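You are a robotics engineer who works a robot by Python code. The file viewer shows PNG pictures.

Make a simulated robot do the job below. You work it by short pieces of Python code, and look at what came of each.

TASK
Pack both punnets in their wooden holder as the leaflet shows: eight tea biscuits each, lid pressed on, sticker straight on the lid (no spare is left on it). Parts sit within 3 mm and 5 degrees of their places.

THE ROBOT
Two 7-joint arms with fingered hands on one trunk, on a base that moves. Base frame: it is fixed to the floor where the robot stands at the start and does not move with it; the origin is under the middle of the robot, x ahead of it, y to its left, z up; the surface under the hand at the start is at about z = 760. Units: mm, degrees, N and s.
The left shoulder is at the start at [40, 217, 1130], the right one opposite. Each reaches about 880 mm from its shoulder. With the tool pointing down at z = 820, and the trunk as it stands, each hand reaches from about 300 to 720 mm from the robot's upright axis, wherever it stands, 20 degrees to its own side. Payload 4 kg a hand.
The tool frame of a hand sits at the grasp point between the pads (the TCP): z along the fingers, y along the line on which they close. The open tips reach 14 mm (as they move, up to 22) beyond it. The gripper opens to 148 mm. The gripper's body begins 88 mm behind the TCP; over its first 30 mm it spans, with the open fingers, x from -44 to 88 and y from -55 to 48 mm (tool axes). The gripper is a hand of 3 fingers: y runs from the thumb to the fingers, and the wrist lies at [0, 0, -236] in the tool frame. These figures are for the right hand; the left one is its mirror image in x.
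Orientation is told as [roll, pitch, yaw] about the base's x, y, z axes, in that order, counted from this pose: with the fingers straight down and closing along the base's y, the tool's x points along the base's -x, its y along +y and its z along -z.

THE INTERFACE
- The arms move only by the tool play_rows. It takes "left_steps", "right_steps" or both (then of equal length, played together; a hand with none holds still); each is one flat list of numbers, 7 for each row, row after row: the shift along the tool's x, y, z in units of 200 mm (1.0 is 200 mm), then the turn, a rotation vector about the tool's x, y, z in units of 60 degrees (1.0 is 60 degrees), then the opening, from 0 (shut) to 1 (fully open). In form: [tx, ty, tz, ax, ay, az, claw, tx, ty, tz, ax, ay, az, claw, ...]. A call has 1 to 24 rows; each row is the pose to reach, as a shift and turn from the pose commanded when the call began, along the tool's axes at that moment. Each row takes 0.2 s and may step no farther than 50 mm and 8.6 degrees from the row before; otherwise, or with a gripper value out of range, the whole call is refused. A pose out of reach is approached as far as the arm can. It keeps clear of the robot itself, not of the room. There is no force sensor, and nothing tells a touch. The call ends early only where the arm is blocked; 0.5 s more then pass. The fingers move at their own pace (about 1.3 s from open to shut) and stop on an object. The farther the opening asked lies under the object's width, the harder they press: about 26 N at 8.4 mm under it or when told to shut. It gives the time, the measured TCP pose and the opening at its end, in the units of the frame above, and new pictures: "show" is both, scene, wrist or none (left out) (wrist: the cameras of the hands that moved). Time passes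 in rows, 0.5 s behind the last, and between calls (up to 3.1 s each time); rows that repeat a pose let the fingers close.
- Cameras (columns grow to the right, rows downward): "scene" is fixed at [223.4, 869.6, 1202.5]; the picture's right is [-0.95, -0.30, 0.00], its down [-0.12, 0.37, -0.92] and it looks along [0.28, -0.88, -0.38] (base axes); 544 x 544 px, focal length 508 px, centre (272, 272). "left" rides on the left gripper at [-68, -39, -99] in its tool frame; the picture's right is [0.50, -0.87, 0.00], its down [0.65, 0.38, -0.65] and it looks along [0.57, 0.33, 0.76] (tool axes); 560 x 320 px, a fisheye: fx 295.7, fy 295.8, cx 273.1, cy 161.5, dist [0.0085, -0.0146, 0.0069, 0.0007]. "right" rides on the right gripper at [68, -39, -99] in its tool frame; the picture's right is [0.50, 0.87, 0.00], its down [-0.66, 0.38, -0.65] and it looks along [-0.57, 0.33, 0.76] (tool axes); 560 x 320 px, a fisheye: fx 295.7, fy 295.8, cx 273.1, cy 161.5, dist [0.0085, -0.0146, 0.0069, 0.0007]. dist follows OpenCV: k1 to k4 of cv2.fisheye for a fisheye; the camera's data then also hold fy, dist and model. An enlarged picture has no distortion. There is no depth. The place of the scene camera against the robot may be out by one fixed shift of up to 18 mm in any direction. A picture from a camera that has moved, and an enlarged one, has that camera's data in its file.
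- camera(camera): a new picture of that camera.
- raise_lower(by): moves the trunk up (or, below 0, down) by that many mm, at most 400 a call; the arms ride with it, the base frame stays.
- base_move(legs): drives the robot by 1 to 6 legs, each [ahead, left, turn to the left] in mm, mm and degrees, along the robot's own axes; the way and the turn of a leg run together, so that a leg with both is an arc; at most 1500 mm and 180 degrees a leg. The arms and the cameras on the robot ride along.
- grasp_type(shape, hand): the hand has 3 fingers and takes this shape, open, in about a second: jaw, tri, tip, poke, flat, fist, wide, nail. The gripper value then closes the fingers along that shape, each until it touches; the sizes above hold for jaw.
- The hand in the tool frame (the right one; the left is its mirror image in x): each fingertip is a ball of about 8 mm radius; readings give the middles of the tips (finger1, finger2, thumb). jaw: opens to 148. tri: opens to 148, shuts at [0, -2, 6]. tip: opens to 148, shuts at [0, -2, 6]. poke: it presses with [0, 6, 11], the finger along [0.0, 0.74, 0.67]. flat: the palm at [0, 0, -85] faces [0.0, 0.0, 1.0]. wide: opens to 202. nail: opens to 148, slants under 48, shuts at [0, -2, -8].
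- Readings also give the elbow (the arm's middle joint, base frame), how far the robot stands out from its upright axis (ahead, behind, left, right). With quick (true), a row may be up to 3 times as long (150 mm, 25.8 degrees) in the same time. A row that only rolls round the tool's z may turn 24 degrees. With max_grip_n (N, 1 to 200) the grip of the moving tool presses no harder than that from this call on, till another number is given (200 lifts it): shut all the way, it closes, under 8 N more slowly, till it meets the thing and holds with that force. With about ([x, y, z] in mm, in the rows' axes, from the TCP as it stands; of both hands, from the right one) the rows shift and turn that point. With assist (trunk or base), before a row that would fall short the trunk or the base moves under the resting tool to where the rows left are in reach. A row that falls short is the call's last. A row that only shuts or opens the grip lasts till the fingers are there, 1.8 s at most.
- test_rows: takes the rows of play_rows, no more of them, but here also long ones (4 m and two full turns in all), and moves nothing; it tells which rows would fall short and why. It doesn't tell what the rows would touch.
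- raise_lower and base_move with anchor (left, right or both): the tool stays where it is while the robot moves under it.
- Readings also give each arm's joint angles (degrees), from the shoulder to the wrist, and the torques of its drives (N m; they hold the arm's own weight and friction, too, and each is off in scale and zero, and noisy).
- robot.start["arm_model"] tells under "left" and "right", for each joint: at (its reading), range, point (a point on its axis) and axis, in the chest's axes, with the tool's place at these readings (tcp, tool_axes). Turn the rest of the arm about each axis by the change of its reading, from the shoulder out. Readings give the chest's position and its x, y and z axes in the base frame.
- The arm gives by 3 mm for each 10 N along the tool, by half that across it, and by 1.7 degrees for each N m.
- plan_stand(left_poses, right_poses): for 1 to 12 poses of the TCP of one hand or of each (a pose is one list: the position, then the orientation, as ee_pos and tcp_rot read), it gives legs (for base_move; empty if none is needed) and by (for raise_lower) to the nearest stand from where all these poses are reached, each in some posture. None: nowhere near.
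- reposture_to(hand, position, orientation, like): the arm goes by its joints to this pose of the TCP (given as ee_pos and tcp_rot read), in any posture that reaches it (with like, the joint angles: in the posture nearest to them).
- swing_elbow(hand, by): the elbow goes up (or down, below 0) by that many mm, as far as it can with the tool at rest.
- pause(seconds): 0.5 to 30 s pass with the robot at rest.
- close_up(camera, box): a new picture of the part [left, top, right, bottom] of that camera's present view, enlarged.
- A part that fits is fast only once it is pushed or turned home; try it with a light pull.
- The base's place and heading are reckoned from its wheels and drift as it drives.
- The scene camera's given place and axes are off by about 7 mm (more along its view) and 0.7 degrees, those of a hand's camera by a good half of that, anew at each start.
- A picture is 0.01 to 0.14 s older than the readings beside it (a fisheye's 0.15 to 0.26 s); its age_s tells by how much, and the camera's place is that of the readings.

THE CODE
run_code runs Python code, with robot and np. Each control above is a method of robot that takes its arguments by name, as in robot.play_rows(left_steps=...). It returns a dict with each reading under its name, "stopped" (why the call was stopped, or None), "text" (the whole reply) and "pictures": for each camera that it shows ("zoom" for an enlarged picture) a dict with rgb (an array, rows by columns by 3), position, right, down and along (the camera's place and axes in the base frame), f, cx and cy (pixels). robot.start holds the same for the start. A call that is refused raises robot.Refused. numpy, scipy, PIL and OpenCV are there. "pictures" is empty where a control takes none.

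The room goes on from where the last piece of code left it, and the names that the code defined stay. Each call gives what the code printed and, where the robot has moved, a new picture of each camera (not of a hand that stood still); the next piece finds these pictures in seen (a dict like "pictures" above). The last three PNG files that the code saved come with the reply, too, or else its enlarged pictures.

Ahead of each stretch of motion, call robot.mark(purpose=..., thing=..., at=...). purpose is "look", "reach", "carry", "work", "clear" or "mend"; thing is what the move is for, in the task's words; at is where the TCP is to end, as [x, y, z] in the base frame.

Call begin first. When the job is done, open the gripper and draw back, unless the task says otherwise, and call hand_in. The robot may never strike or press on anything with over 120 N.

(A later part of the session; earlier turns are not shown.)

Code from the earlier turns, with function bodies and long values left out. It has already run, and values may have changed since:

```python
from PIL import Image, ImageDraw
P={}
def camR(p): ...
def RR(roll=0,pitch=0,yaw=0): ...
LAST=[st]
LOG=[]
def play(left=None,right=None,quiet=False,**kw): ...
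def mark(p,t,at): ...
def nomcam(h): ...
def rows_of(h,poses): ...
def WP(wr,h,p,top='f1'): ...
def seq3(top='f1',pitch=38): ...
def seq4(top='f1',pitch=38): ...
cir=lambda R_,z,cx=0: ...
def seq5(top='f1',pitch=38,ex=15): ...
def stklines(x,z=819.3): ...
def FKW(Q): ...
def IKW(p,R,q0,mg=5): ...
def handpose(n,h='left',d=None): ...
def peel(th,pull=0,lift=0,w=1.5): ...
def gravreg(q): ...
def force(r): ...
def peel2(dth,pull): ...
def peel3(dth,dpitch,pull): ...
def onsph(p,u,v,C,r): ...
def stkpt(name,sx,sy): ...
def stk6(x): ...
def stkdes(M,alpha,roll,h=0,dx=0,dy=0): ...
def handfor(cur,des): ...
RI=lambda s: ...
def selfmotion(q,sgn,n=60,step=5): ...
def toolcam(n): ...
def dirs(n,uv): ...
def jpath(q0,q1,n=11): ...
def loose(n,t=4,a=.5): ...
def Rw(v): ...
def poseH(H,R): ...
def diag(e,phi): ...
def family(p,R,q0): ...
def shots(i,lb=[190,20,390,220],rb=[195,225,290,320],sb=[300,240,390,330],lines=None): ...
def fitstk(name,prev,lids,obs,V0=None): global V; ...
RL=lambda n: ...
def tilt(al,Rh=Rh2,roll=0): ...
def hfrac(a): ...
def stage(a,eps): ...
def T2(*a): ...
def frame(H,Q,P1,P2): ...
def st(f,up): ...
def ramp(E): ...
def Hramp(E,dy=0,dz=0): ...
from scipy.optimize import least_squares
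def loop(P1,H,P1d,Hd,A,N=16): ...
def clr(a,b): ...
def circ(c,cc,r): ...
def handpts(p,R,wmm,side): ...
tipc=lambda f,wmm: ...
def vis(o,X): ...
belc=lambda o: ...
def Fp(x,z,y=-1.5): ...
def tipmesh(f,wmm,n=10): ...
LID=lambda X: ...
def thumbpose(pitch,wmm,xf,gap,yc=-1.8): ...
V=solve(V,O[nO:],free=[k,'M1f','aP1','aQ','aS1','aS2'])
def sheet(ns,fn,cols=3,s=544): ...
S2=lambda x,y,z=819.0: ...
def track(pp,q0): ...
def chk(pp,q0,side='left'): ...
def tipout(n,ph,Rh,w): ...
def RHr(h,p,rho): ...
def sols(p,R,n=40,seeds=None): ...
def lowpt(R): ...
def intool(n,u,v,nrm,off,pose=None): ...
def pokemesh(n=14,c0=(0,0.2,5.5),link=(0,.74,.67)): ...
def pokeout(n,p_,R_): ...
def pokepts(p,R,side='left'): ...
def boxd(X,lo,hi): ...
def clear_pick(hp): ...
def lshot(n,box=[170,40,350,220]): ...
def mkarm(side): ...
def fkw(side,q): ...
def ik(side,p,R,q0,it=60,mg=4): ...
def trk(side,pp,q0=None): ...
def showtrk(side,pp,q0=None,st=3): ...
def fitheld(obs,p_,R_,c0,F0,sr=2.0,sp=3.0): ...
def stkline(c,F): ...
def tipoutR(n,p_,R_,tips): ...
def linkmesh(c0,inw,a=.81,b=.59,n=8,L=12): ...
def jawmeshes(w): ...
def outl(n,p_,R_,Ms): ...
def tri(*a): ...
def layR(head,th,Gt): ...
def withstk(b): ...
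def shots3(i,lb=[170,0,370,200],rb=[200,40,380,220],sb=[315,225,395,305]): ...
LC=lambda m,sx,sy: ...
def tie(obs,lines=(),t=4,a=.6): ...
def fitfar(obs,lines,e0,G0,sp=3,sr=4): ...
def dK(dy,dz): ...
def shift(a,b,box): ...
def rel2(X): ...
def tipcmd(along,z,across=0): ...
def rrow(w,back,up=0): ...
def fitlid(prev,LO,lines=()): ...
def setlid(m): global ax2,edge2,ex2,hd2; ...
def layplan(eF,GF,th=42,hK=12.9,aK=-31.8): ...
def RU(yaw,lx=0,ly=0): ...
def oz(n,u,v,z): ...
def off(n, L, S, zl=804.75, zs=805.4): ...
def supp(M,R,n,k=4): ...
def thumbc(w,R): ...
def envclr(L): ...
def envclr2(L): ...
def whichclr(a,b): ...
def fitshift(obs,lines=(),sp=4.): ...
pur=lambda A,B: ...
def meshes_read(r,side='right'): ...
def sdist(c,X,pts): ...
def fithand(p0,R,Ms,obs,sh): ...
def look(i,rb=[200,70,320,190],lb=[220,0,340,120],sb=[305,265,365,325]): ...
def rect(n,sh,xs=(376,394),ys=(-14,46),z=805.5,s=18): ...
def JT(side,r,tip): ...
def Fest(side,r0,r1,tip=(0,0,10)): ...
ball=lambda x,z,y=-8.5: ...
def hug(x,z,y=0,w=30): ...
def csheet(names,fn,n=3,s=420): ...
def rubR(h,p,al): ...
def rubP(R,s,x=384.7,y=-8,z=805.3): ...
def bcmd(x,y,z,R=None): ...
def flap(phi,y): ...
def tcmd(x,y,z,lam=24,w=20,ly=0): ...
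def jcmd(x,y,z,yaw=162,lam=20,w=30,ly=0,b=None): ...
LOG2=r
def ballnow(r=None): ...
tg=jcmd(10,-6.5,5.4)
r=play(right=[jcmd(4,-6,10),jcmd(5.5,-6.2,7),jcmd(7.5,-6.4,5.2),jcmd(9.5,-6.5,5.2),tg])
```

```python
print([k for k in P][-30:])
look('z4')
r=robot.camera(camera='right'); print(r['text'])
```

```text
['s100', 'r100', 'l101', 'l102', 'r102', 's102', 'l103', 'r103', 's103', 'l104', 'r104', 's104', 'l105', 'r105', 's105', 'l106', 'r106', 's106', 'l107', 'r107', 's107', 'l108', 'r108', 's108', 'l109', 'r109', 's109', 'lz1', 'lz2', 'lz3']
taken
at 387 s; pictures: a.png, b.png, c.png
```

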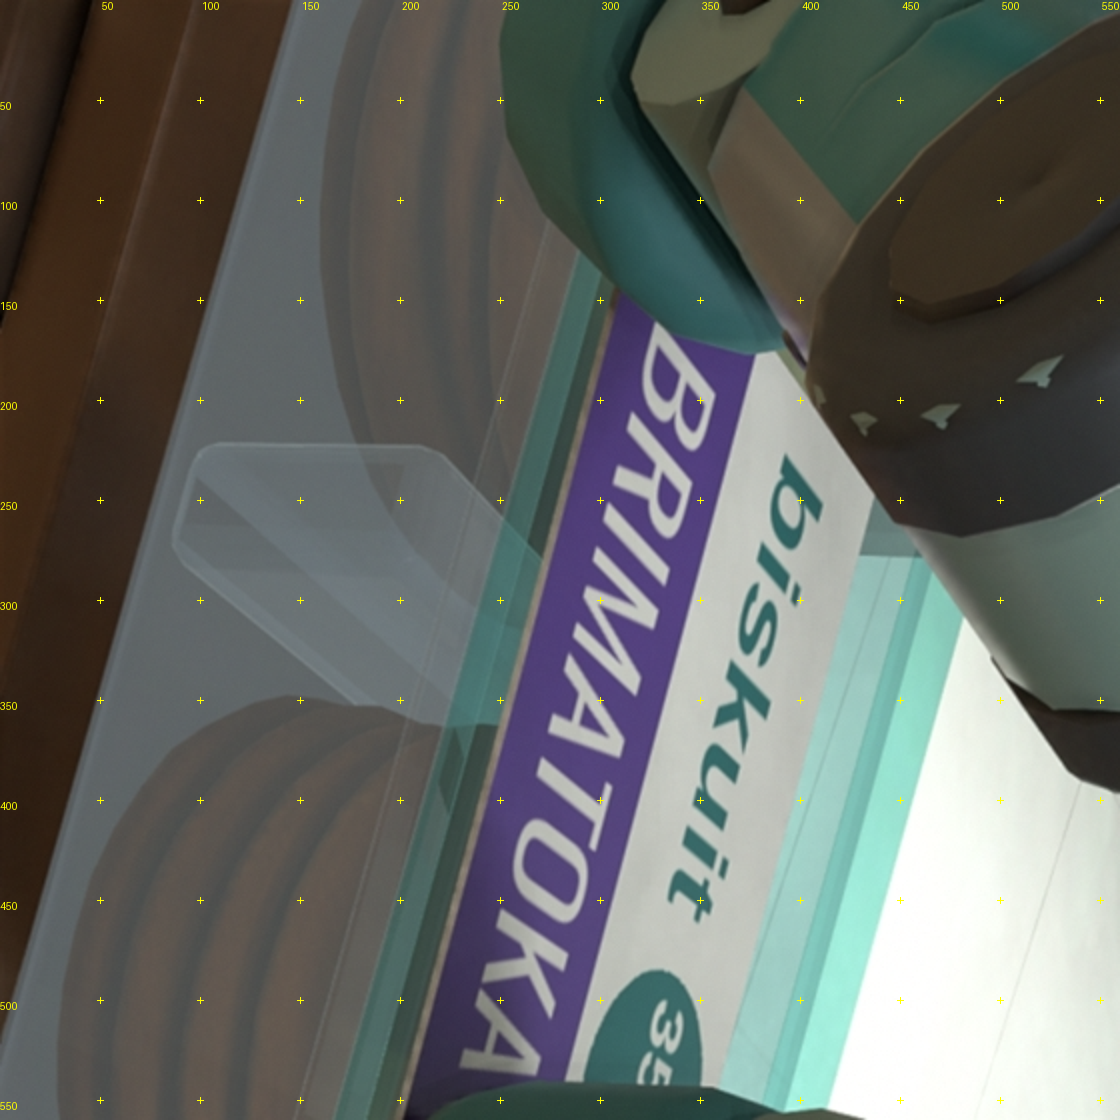

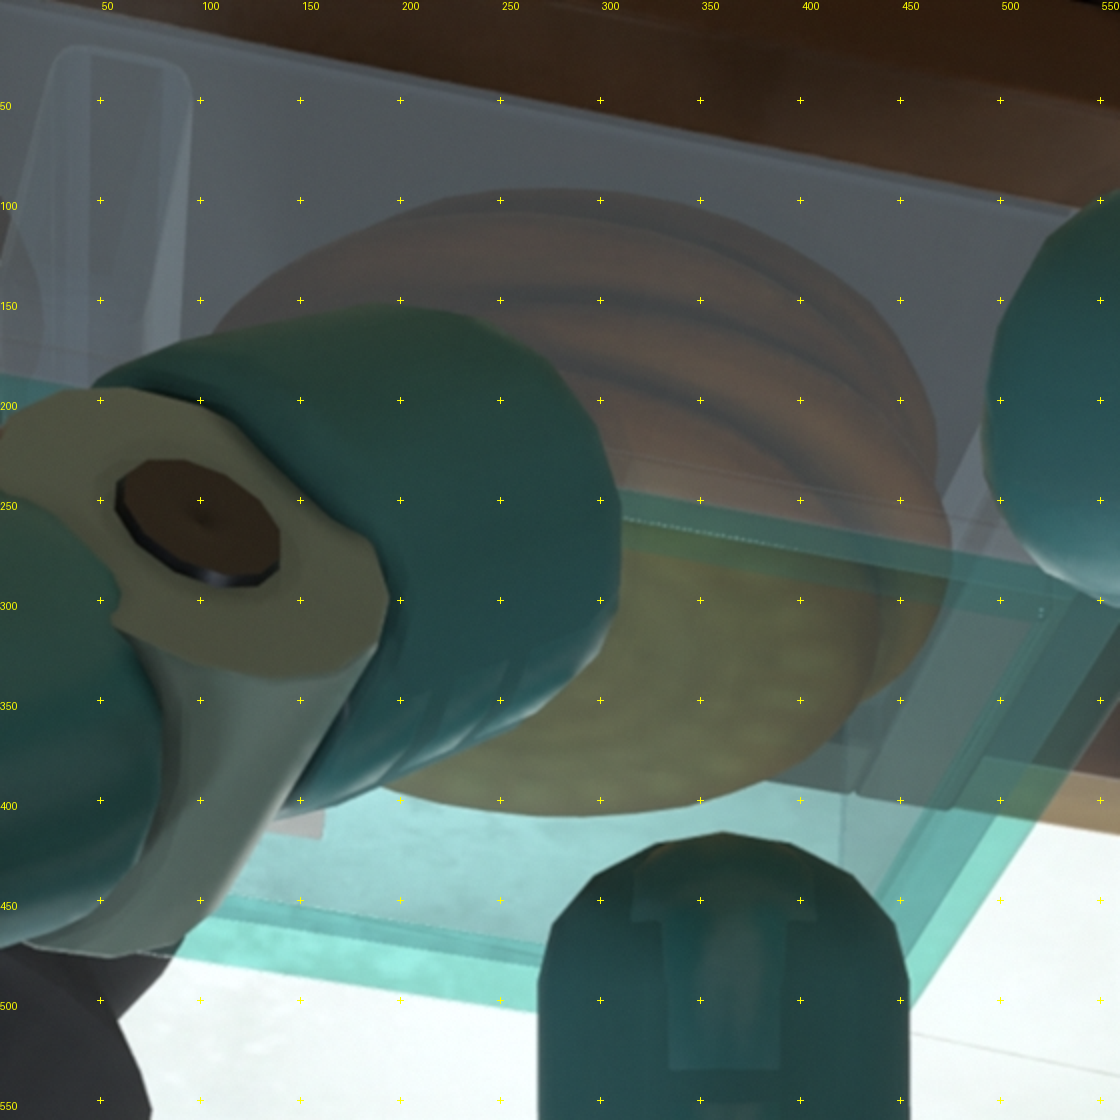

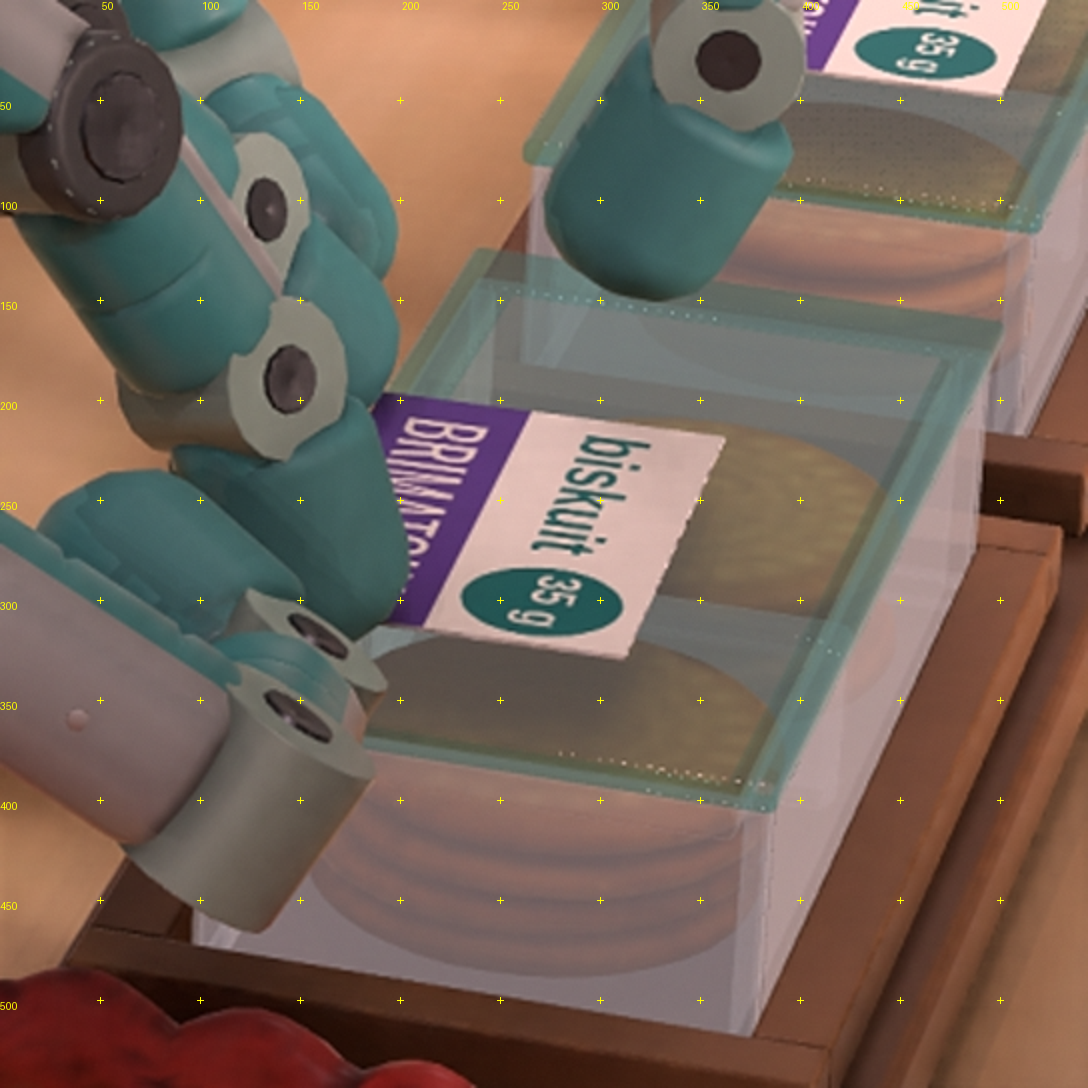

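```python
ims=[Image.fromarray(P[n]['rgb']) for n in ['r107','r108','r109','rz3']]
W=Image.new('RGB',(1120,1120))
for i,im in enumerate(ims): W.paste(im.resize((560,560)),((i%2)*560,(i//2)*560))
W.save('a.png'); print([(n,P[n]['shot'],P[n]['f'],P[n]['rgb'].shape) for n in ['r107','r108','r109','rz3']])
```

```text
[('r107', 'tr381.6', 747.4, (560, 560, 3)), ('r108', 'tr383.5', 747.4, (560, 560, 3)), ('r109', 'tr384.3', 747.4, (560, 560, 3)), ('rz3', 'tr387.1', 1315.2, (560, 560, 3))]
at 387 s; pictures: a.png
```

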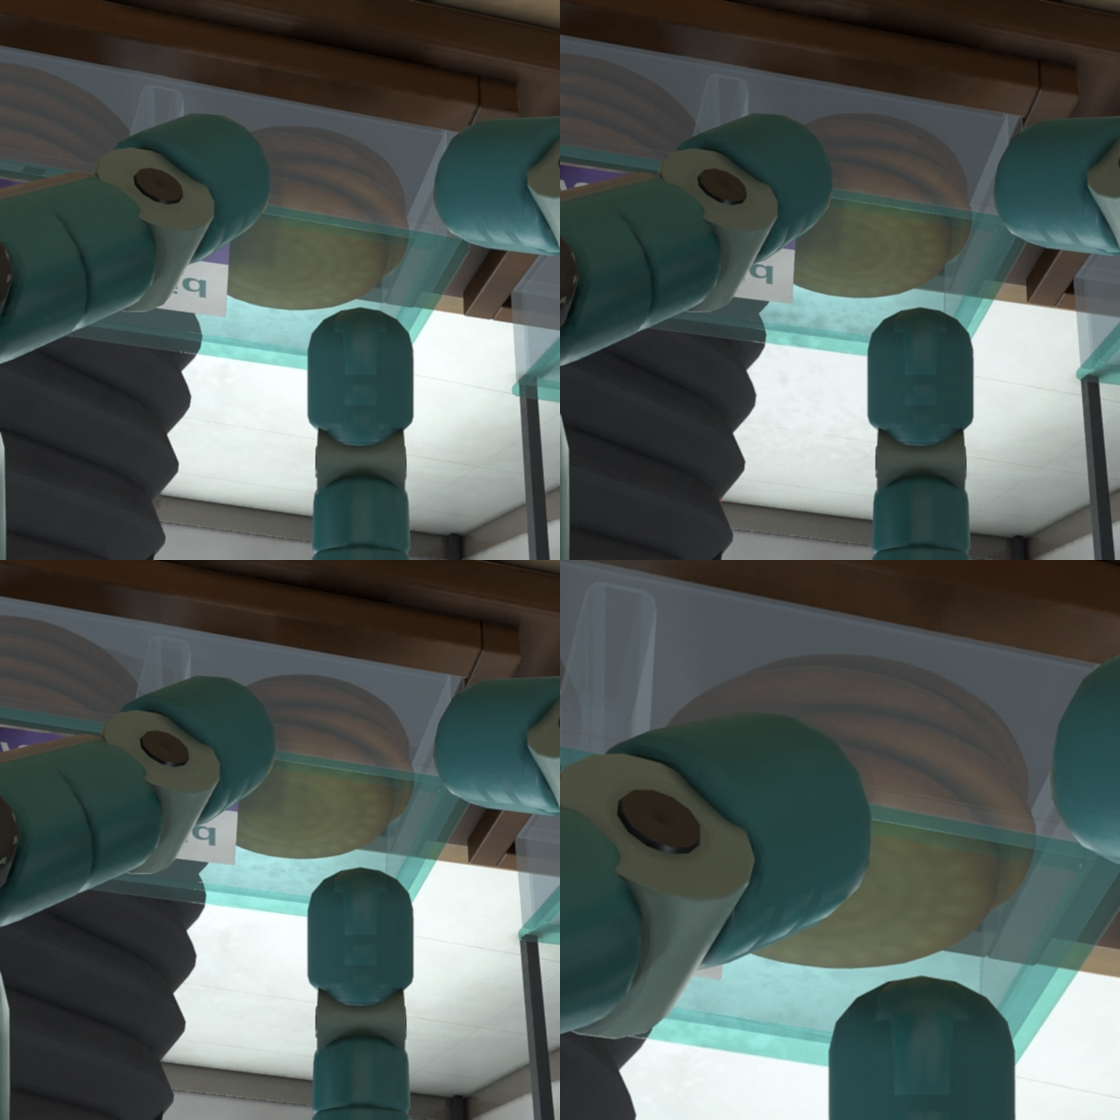

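```python
SIL={'rz1':[(0,207),(150,158),(265,167),(340,210),(395,270),(422,345),(427,430),(410,492),(355,555),(250,628),(165,677)],
'rz2':[(0,247),(195,187),(305,196),(380,240),(435,305),(465,380),(468,465),(450,530),(395,590),(290,660),(205,703)],
'rz3':[(95,380),(220,335),(365,303),(470,315),(545,362),(600,430),(621,510),(618,595),(595,660),(535,715),(420,772),(280,815)]}
def thumbfit(n,pts,x0=None):
    c=P[n]; cp,M=nomcam('right'); R=camR(c)@M.T; p=c['position']-R@cp
    def f(x):
        a=np.radians(x[2]); X=linkmesh([x[3] if x0 is None else x0,x[0],x[1]],[0,1,0],np.sin(a),np.cos(a),L=16)
        return np.r_[np.array(sdist(c,X@R.T+p,pts))/.2,(x[2]-37)/15,x[3]/(.5)]
    s=least_squares(f,[-23,6,37,0],diff_step=1e-3); print(n,'y,z,slant,x',s.x.round(2),(s.fun[:-2]*.2).round(1),'hand',p.round(1)); return s.x,p,R
TF={n:thumbfit(n,SIL[n],0) for n in SIL}
for n,(x,p,R) in TF.items(): print(n,(p+R@np.array([0,x[0],x[1]])-[384.4,0,804.6]).round(2))
print(V['r'],V['l'],V['s'])
```

```text
rz1 y,z,slant,x [-23.65  12.2   25.08   0.  ] [ 1.1  0.6  0.1 -0.2 -0.  -0.2  0.1  0.4  0.6  0.5  0.2] hand [387.2 -33.3 818.5]
rz2 y,z,slant,x [-21.14  10.61  30.52   0.  ] [ 0.9  1.1  0.4 -0.  -0.2 -0.2 -0.   0.3  0.3  0.8  0.7] hand [387.8 -31.6 817.3]
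rz3 y,z,slant,x [-12.58   6.75  39.36   0.  ] [ 0.3  0.6  1.   0.4  0.  -0.  -0.2  0.   0.4  0.4  0.8  0.4] hand [390.  -30.1 818. ]
rz1 [  6.14 -11.3   -0.61]
rz2 [  6.18 -11.73   0.06]
rz3 [  6.97 -18.11   5.71]
[-0.09  1.8   1.71 -0.04 -0.55  0.16] [-0.92  1.29  3.06 -0.06  0.1  -0.04] [16.71 -1.08 13.83 -0.03 -0.3  -0.68]
at 387 s; pictures: none, as the robot has not moved
```

```python
tg=jcmd(11,-6.5,5.4,w=34)
mark('mend','sticker on lid 1',tg[0])
r=play(right=[tg]*5)
print(ballnow(),Fest('right',LOG2,r,tip=(0,-24,6)))
look('z5')
```

```text
right t 388.3 pos [392.6, -31.3, 818.1] err [ 0.31 -1.32 -0.58] rot [6.6, -19.1, 160.8] w 34.3 tips [[22.1, 13.7, 6.0], [-21.8, 13.0, 6.0], [-0.1, -24.7, 5.9]] q [95.6, -11.7, -121.2, 65.4, -91.0, 98.3, -78.2] elb [229.8, -123.3, 1150.2]
[13.3 -7.8  5.3] (array([ 0.2, -0. , -0.7]), array([-0.29, -0.15,  0.22, -0.38,  0.05,  0.11, -0.05]), array([ 0.21,  0.01,  0.11,  0.03,  0.06,  0.09, -0.01]))
at 388 s; pictures: scene, right, a.png, b.png, c.png
```

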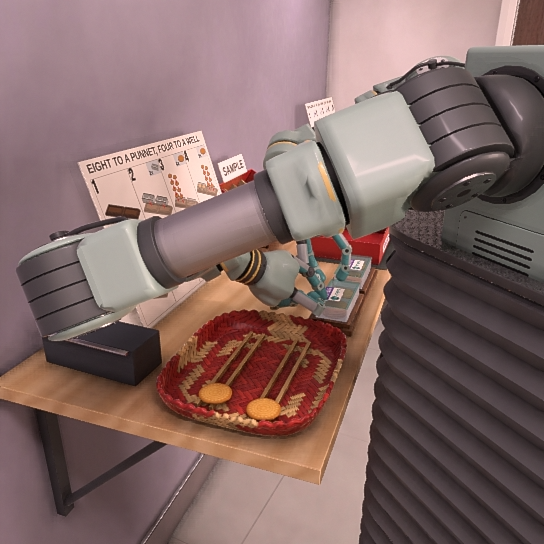

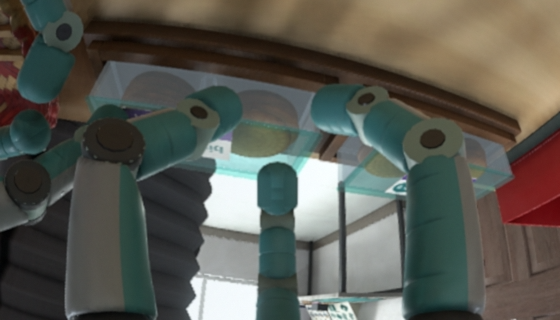

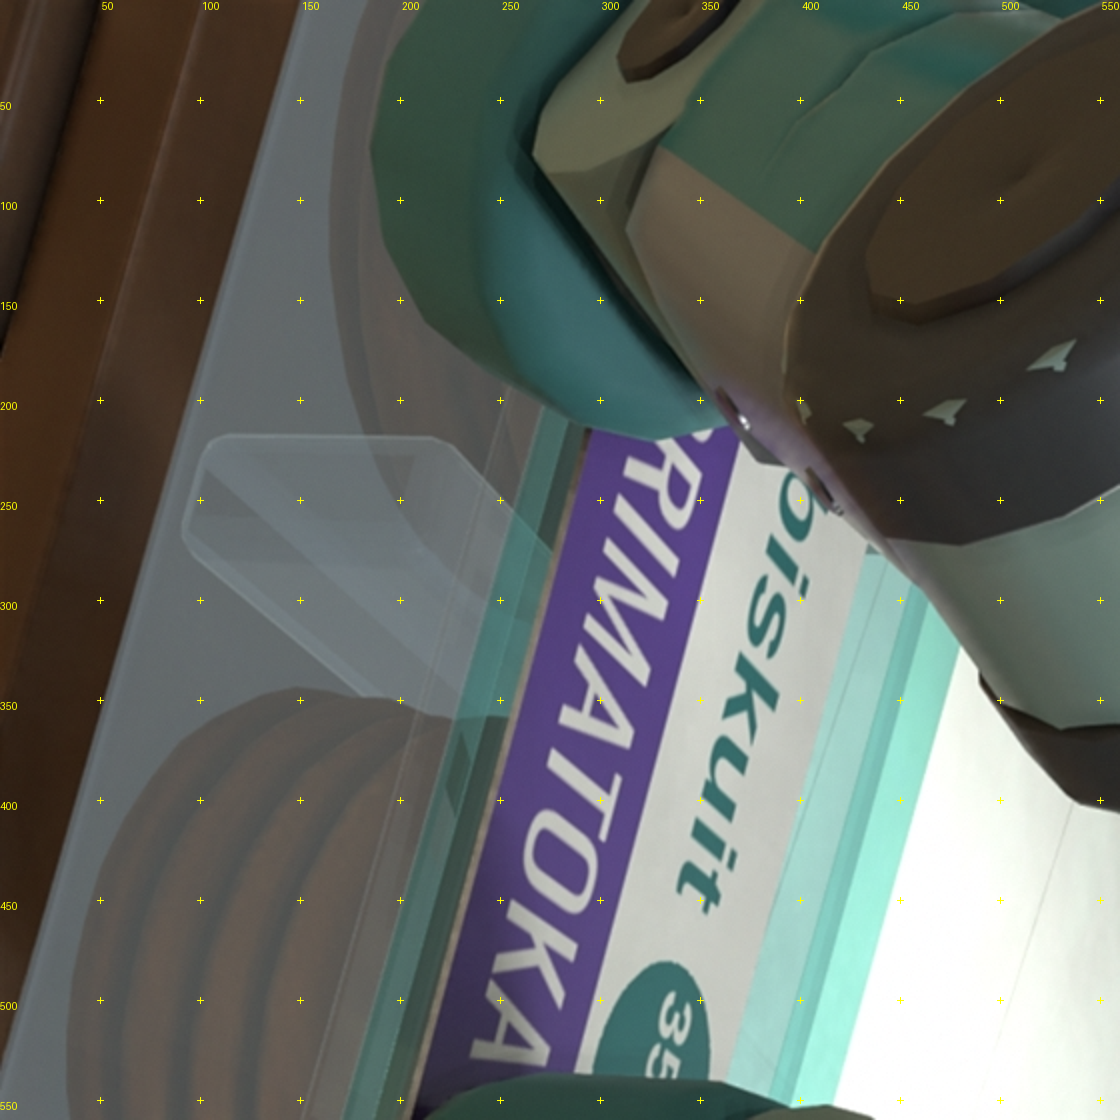

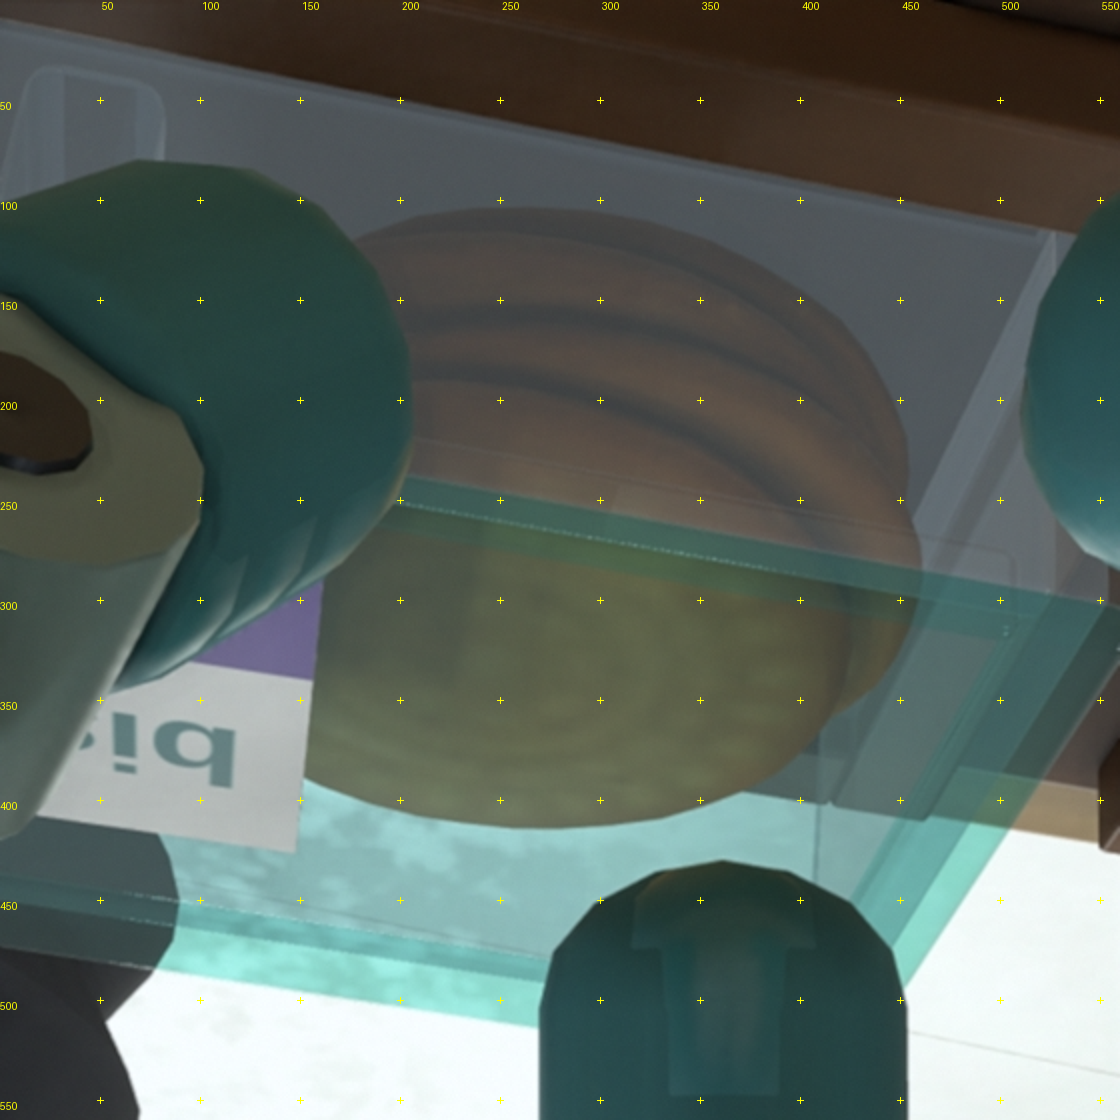

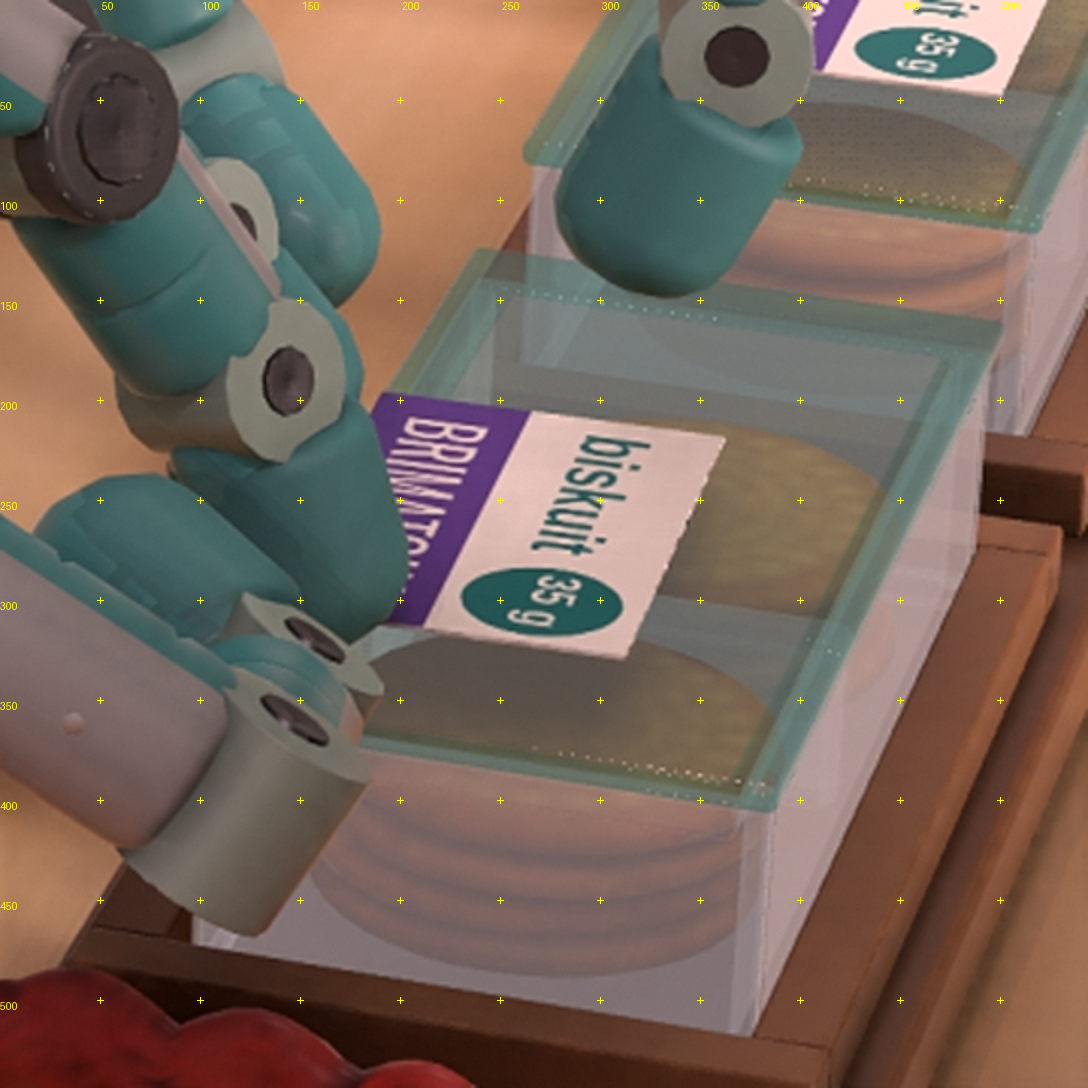

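```python
J=lambda x,z,y=-6.8,**k: jcmd(x,y,z,w=34,**k)
tg=J(-1.5,8.3)
mark('mend','sticker on lid 1',tg[0])
r=play(right=[J(9.5,6.8),J(8,6.7),J(6.5,6.7),J(4.5,7),J(1.5,7.6),tg])
print(ballnow(),Fest('right',LOG2,r,tip=(0,-24,6)))
look('z6')
```

```text
right t 390.1 pos [387.7, -34.9, 820.2] err [ 7.91 -4.62 -1.38] rot [6.7, -17.9, 159.8] w 33.8 tips [[22.1, 13.7, 6.0], [-21.8, 13.0, 6.0], [-0.2, -27.8, 6.7]] q [96.6, -9.4, -120.2, 70.1, -91.7, 96.1, -73.9] elb [224.1, -134.1, 1156.8]
[ 9.5 -8.6  6.2] (array([15.4, -1.7, -0.3]), array([-3.1 ,  0.43, -2.08,  5.82,  1.7 ,  2.85, -0.44]), array([-3.85, -0.14, -2.34,  4.5 ,  1.77,  2.93, -0.34]))
at 390 s; pictures: scene, right, a.png, b.png, c.png
```

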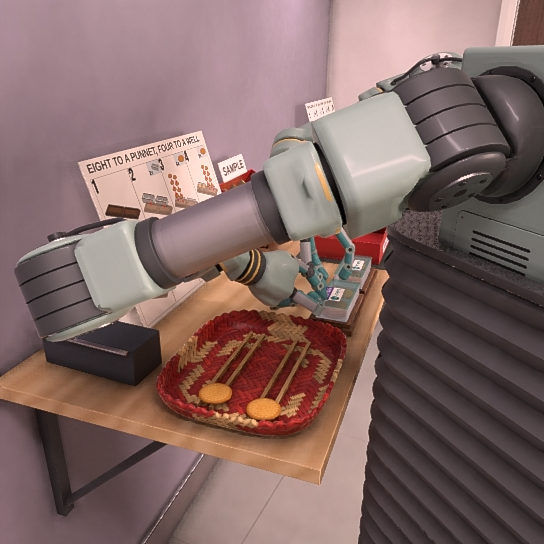

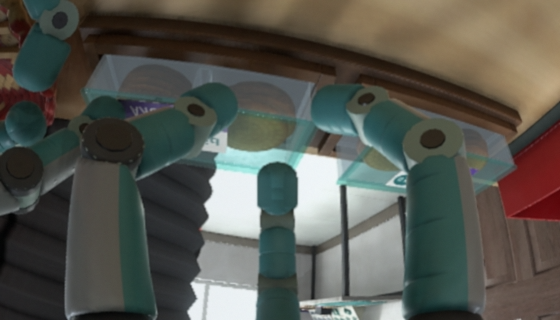

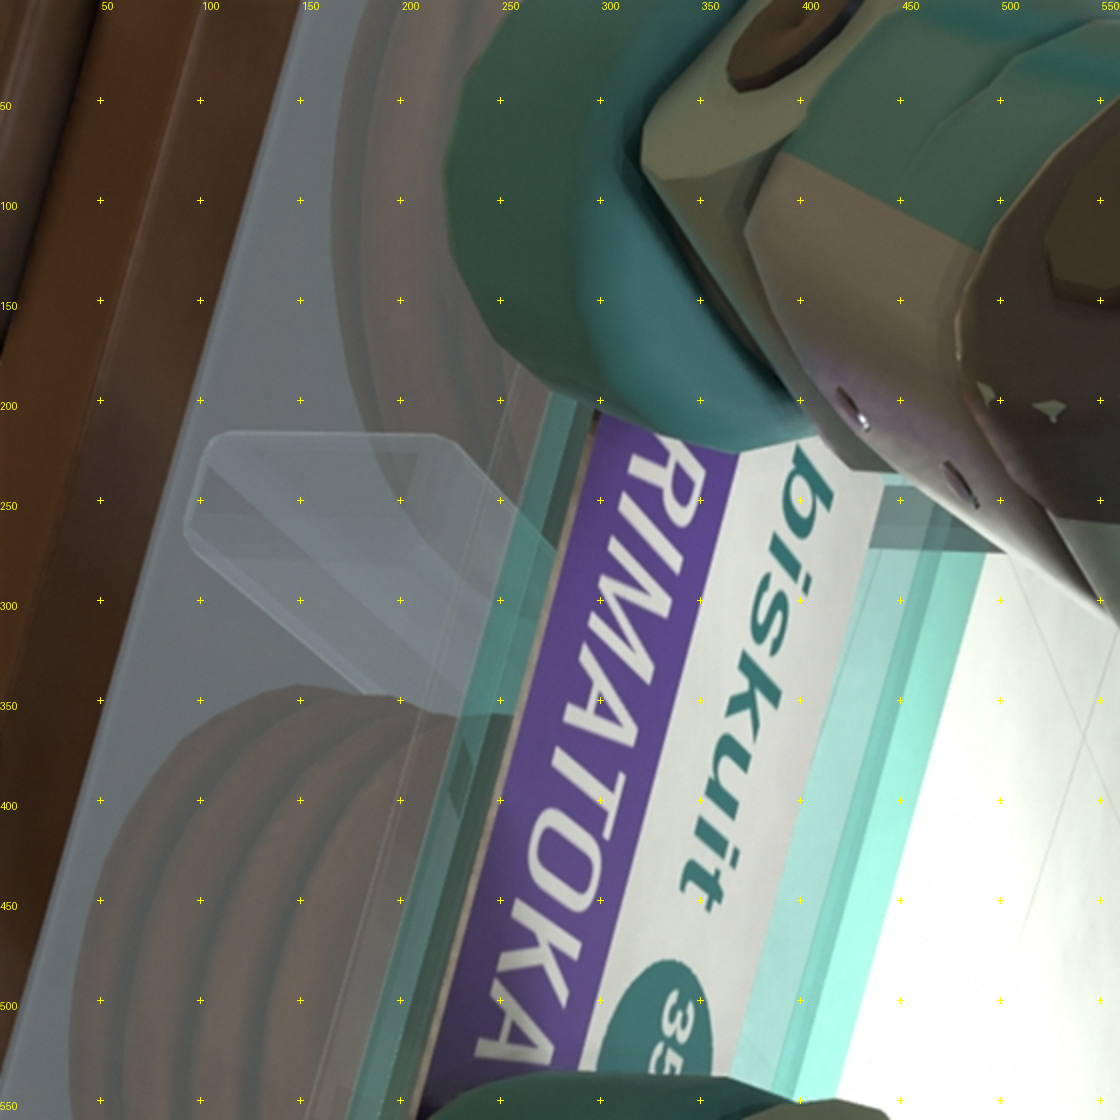

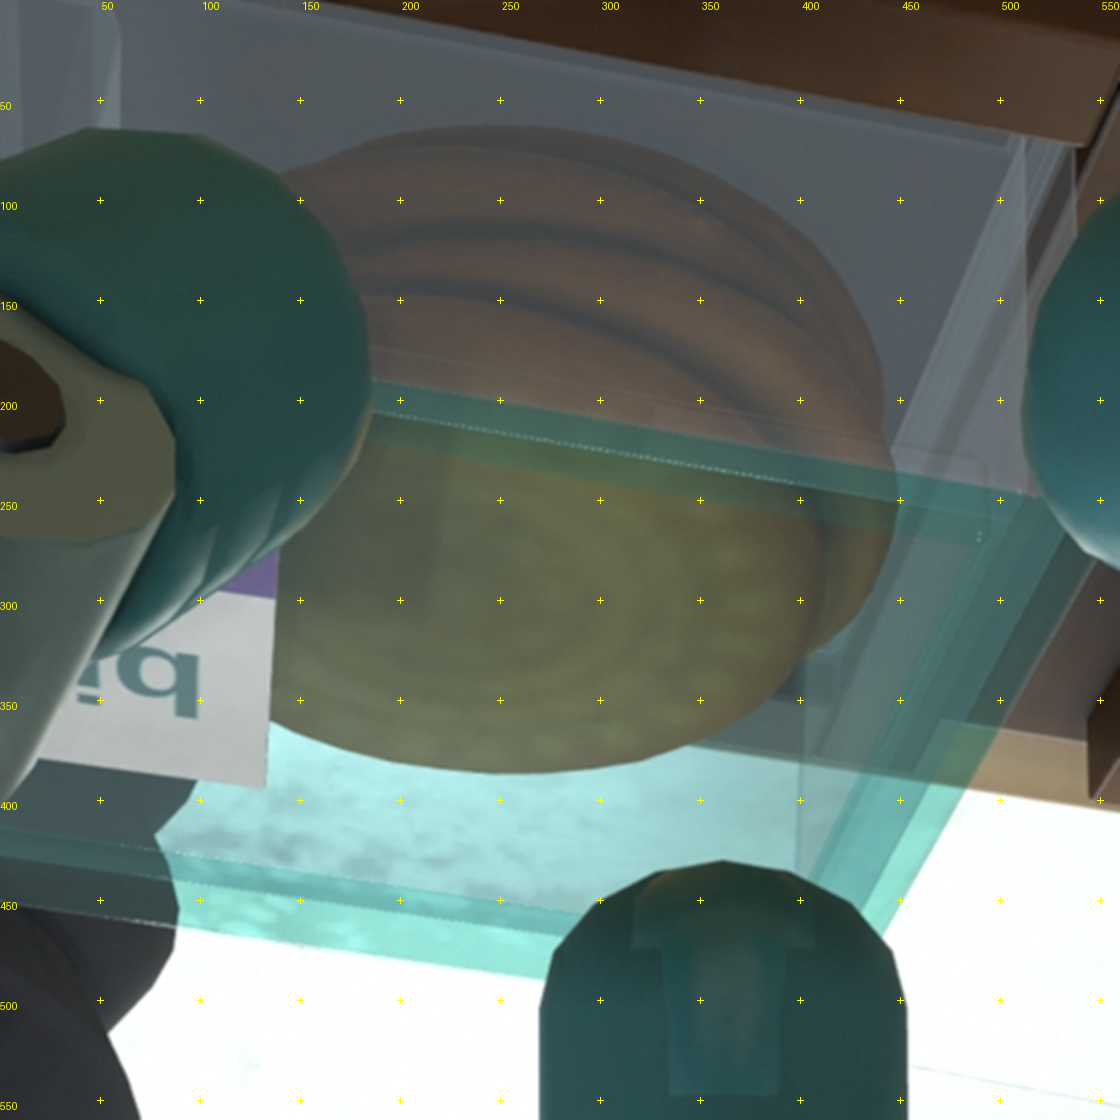

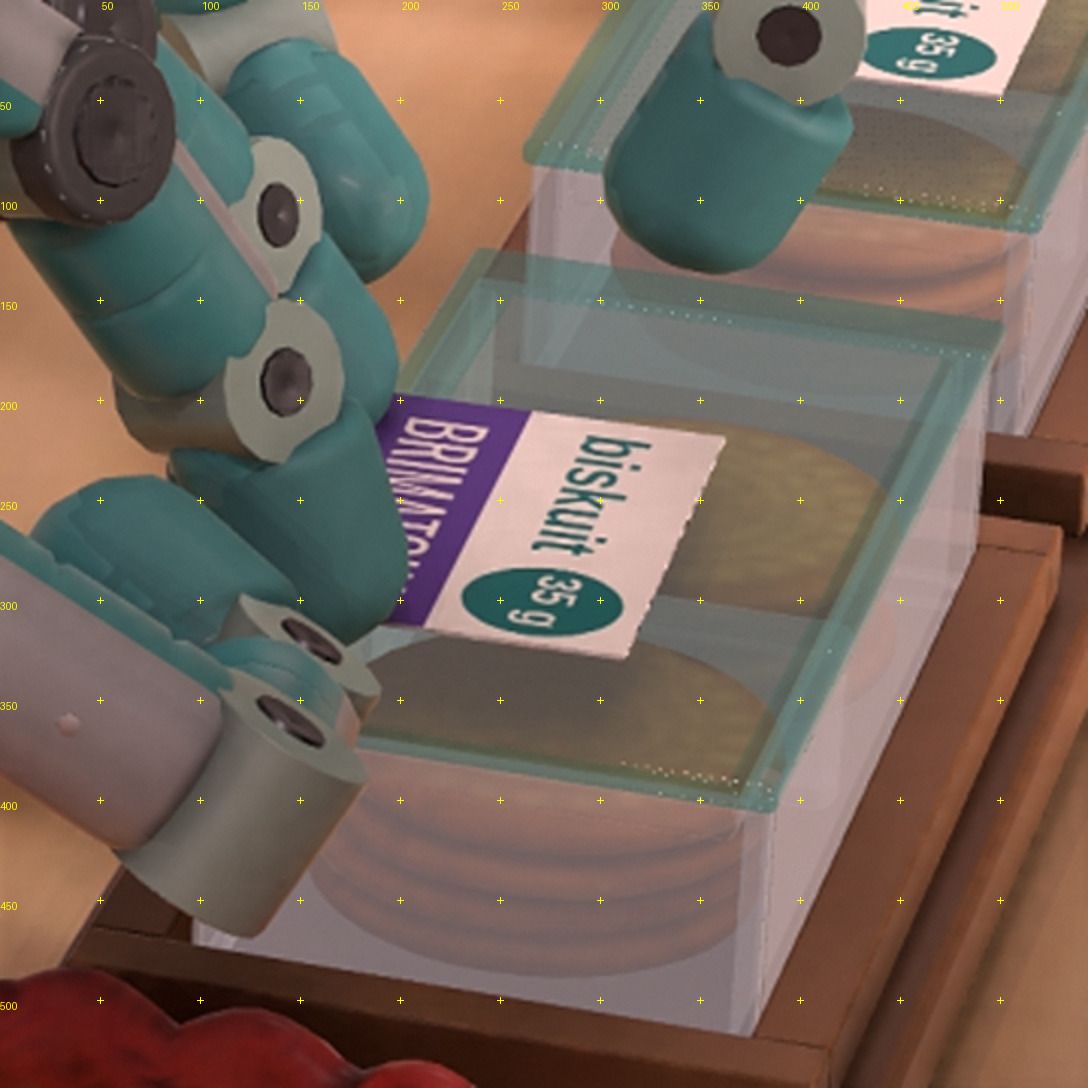

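```python
tg=J(-2.5,15)
mark('mend','sticker on lid 1',tg[0])
r=play(right=[J(-1.5-1.0*k/6,8.3+6.7*k/6) for k in range(1,7)])
print(ballnow(),Fest('right',LOG2,r,tip=(0,-24,6)))
look('z7')
```

```text
right t 392.0 pos [376.9, -32.6, 828.4] err [-1.89 -2.32  0.12] rot [6.7, -19.0, 160.6] w 33.3 tips [[22.1, 13.7, 6.0], [-21.8, 13.0, 6.0], [0.2, -23.2, 5.0]] q [97.4, -9.2, -120.2, 71.2, -91.1, 97.3, -75.0] elb [220.4, -135.4, 1163.1]
[ -2.2 -10.6  16.5] (array([ 0.2, -0.2, -0.8]), array([-0.41, -0.16,  0.08, -0.77,  0.14,  0.11, -0.09]), array([ 0.2 , -0.05,  0.19,  0.07,  0.1 ,  0.09, -0.01]))
at 392 s; pictures: scene, right, a.png, b.png, c.png
```

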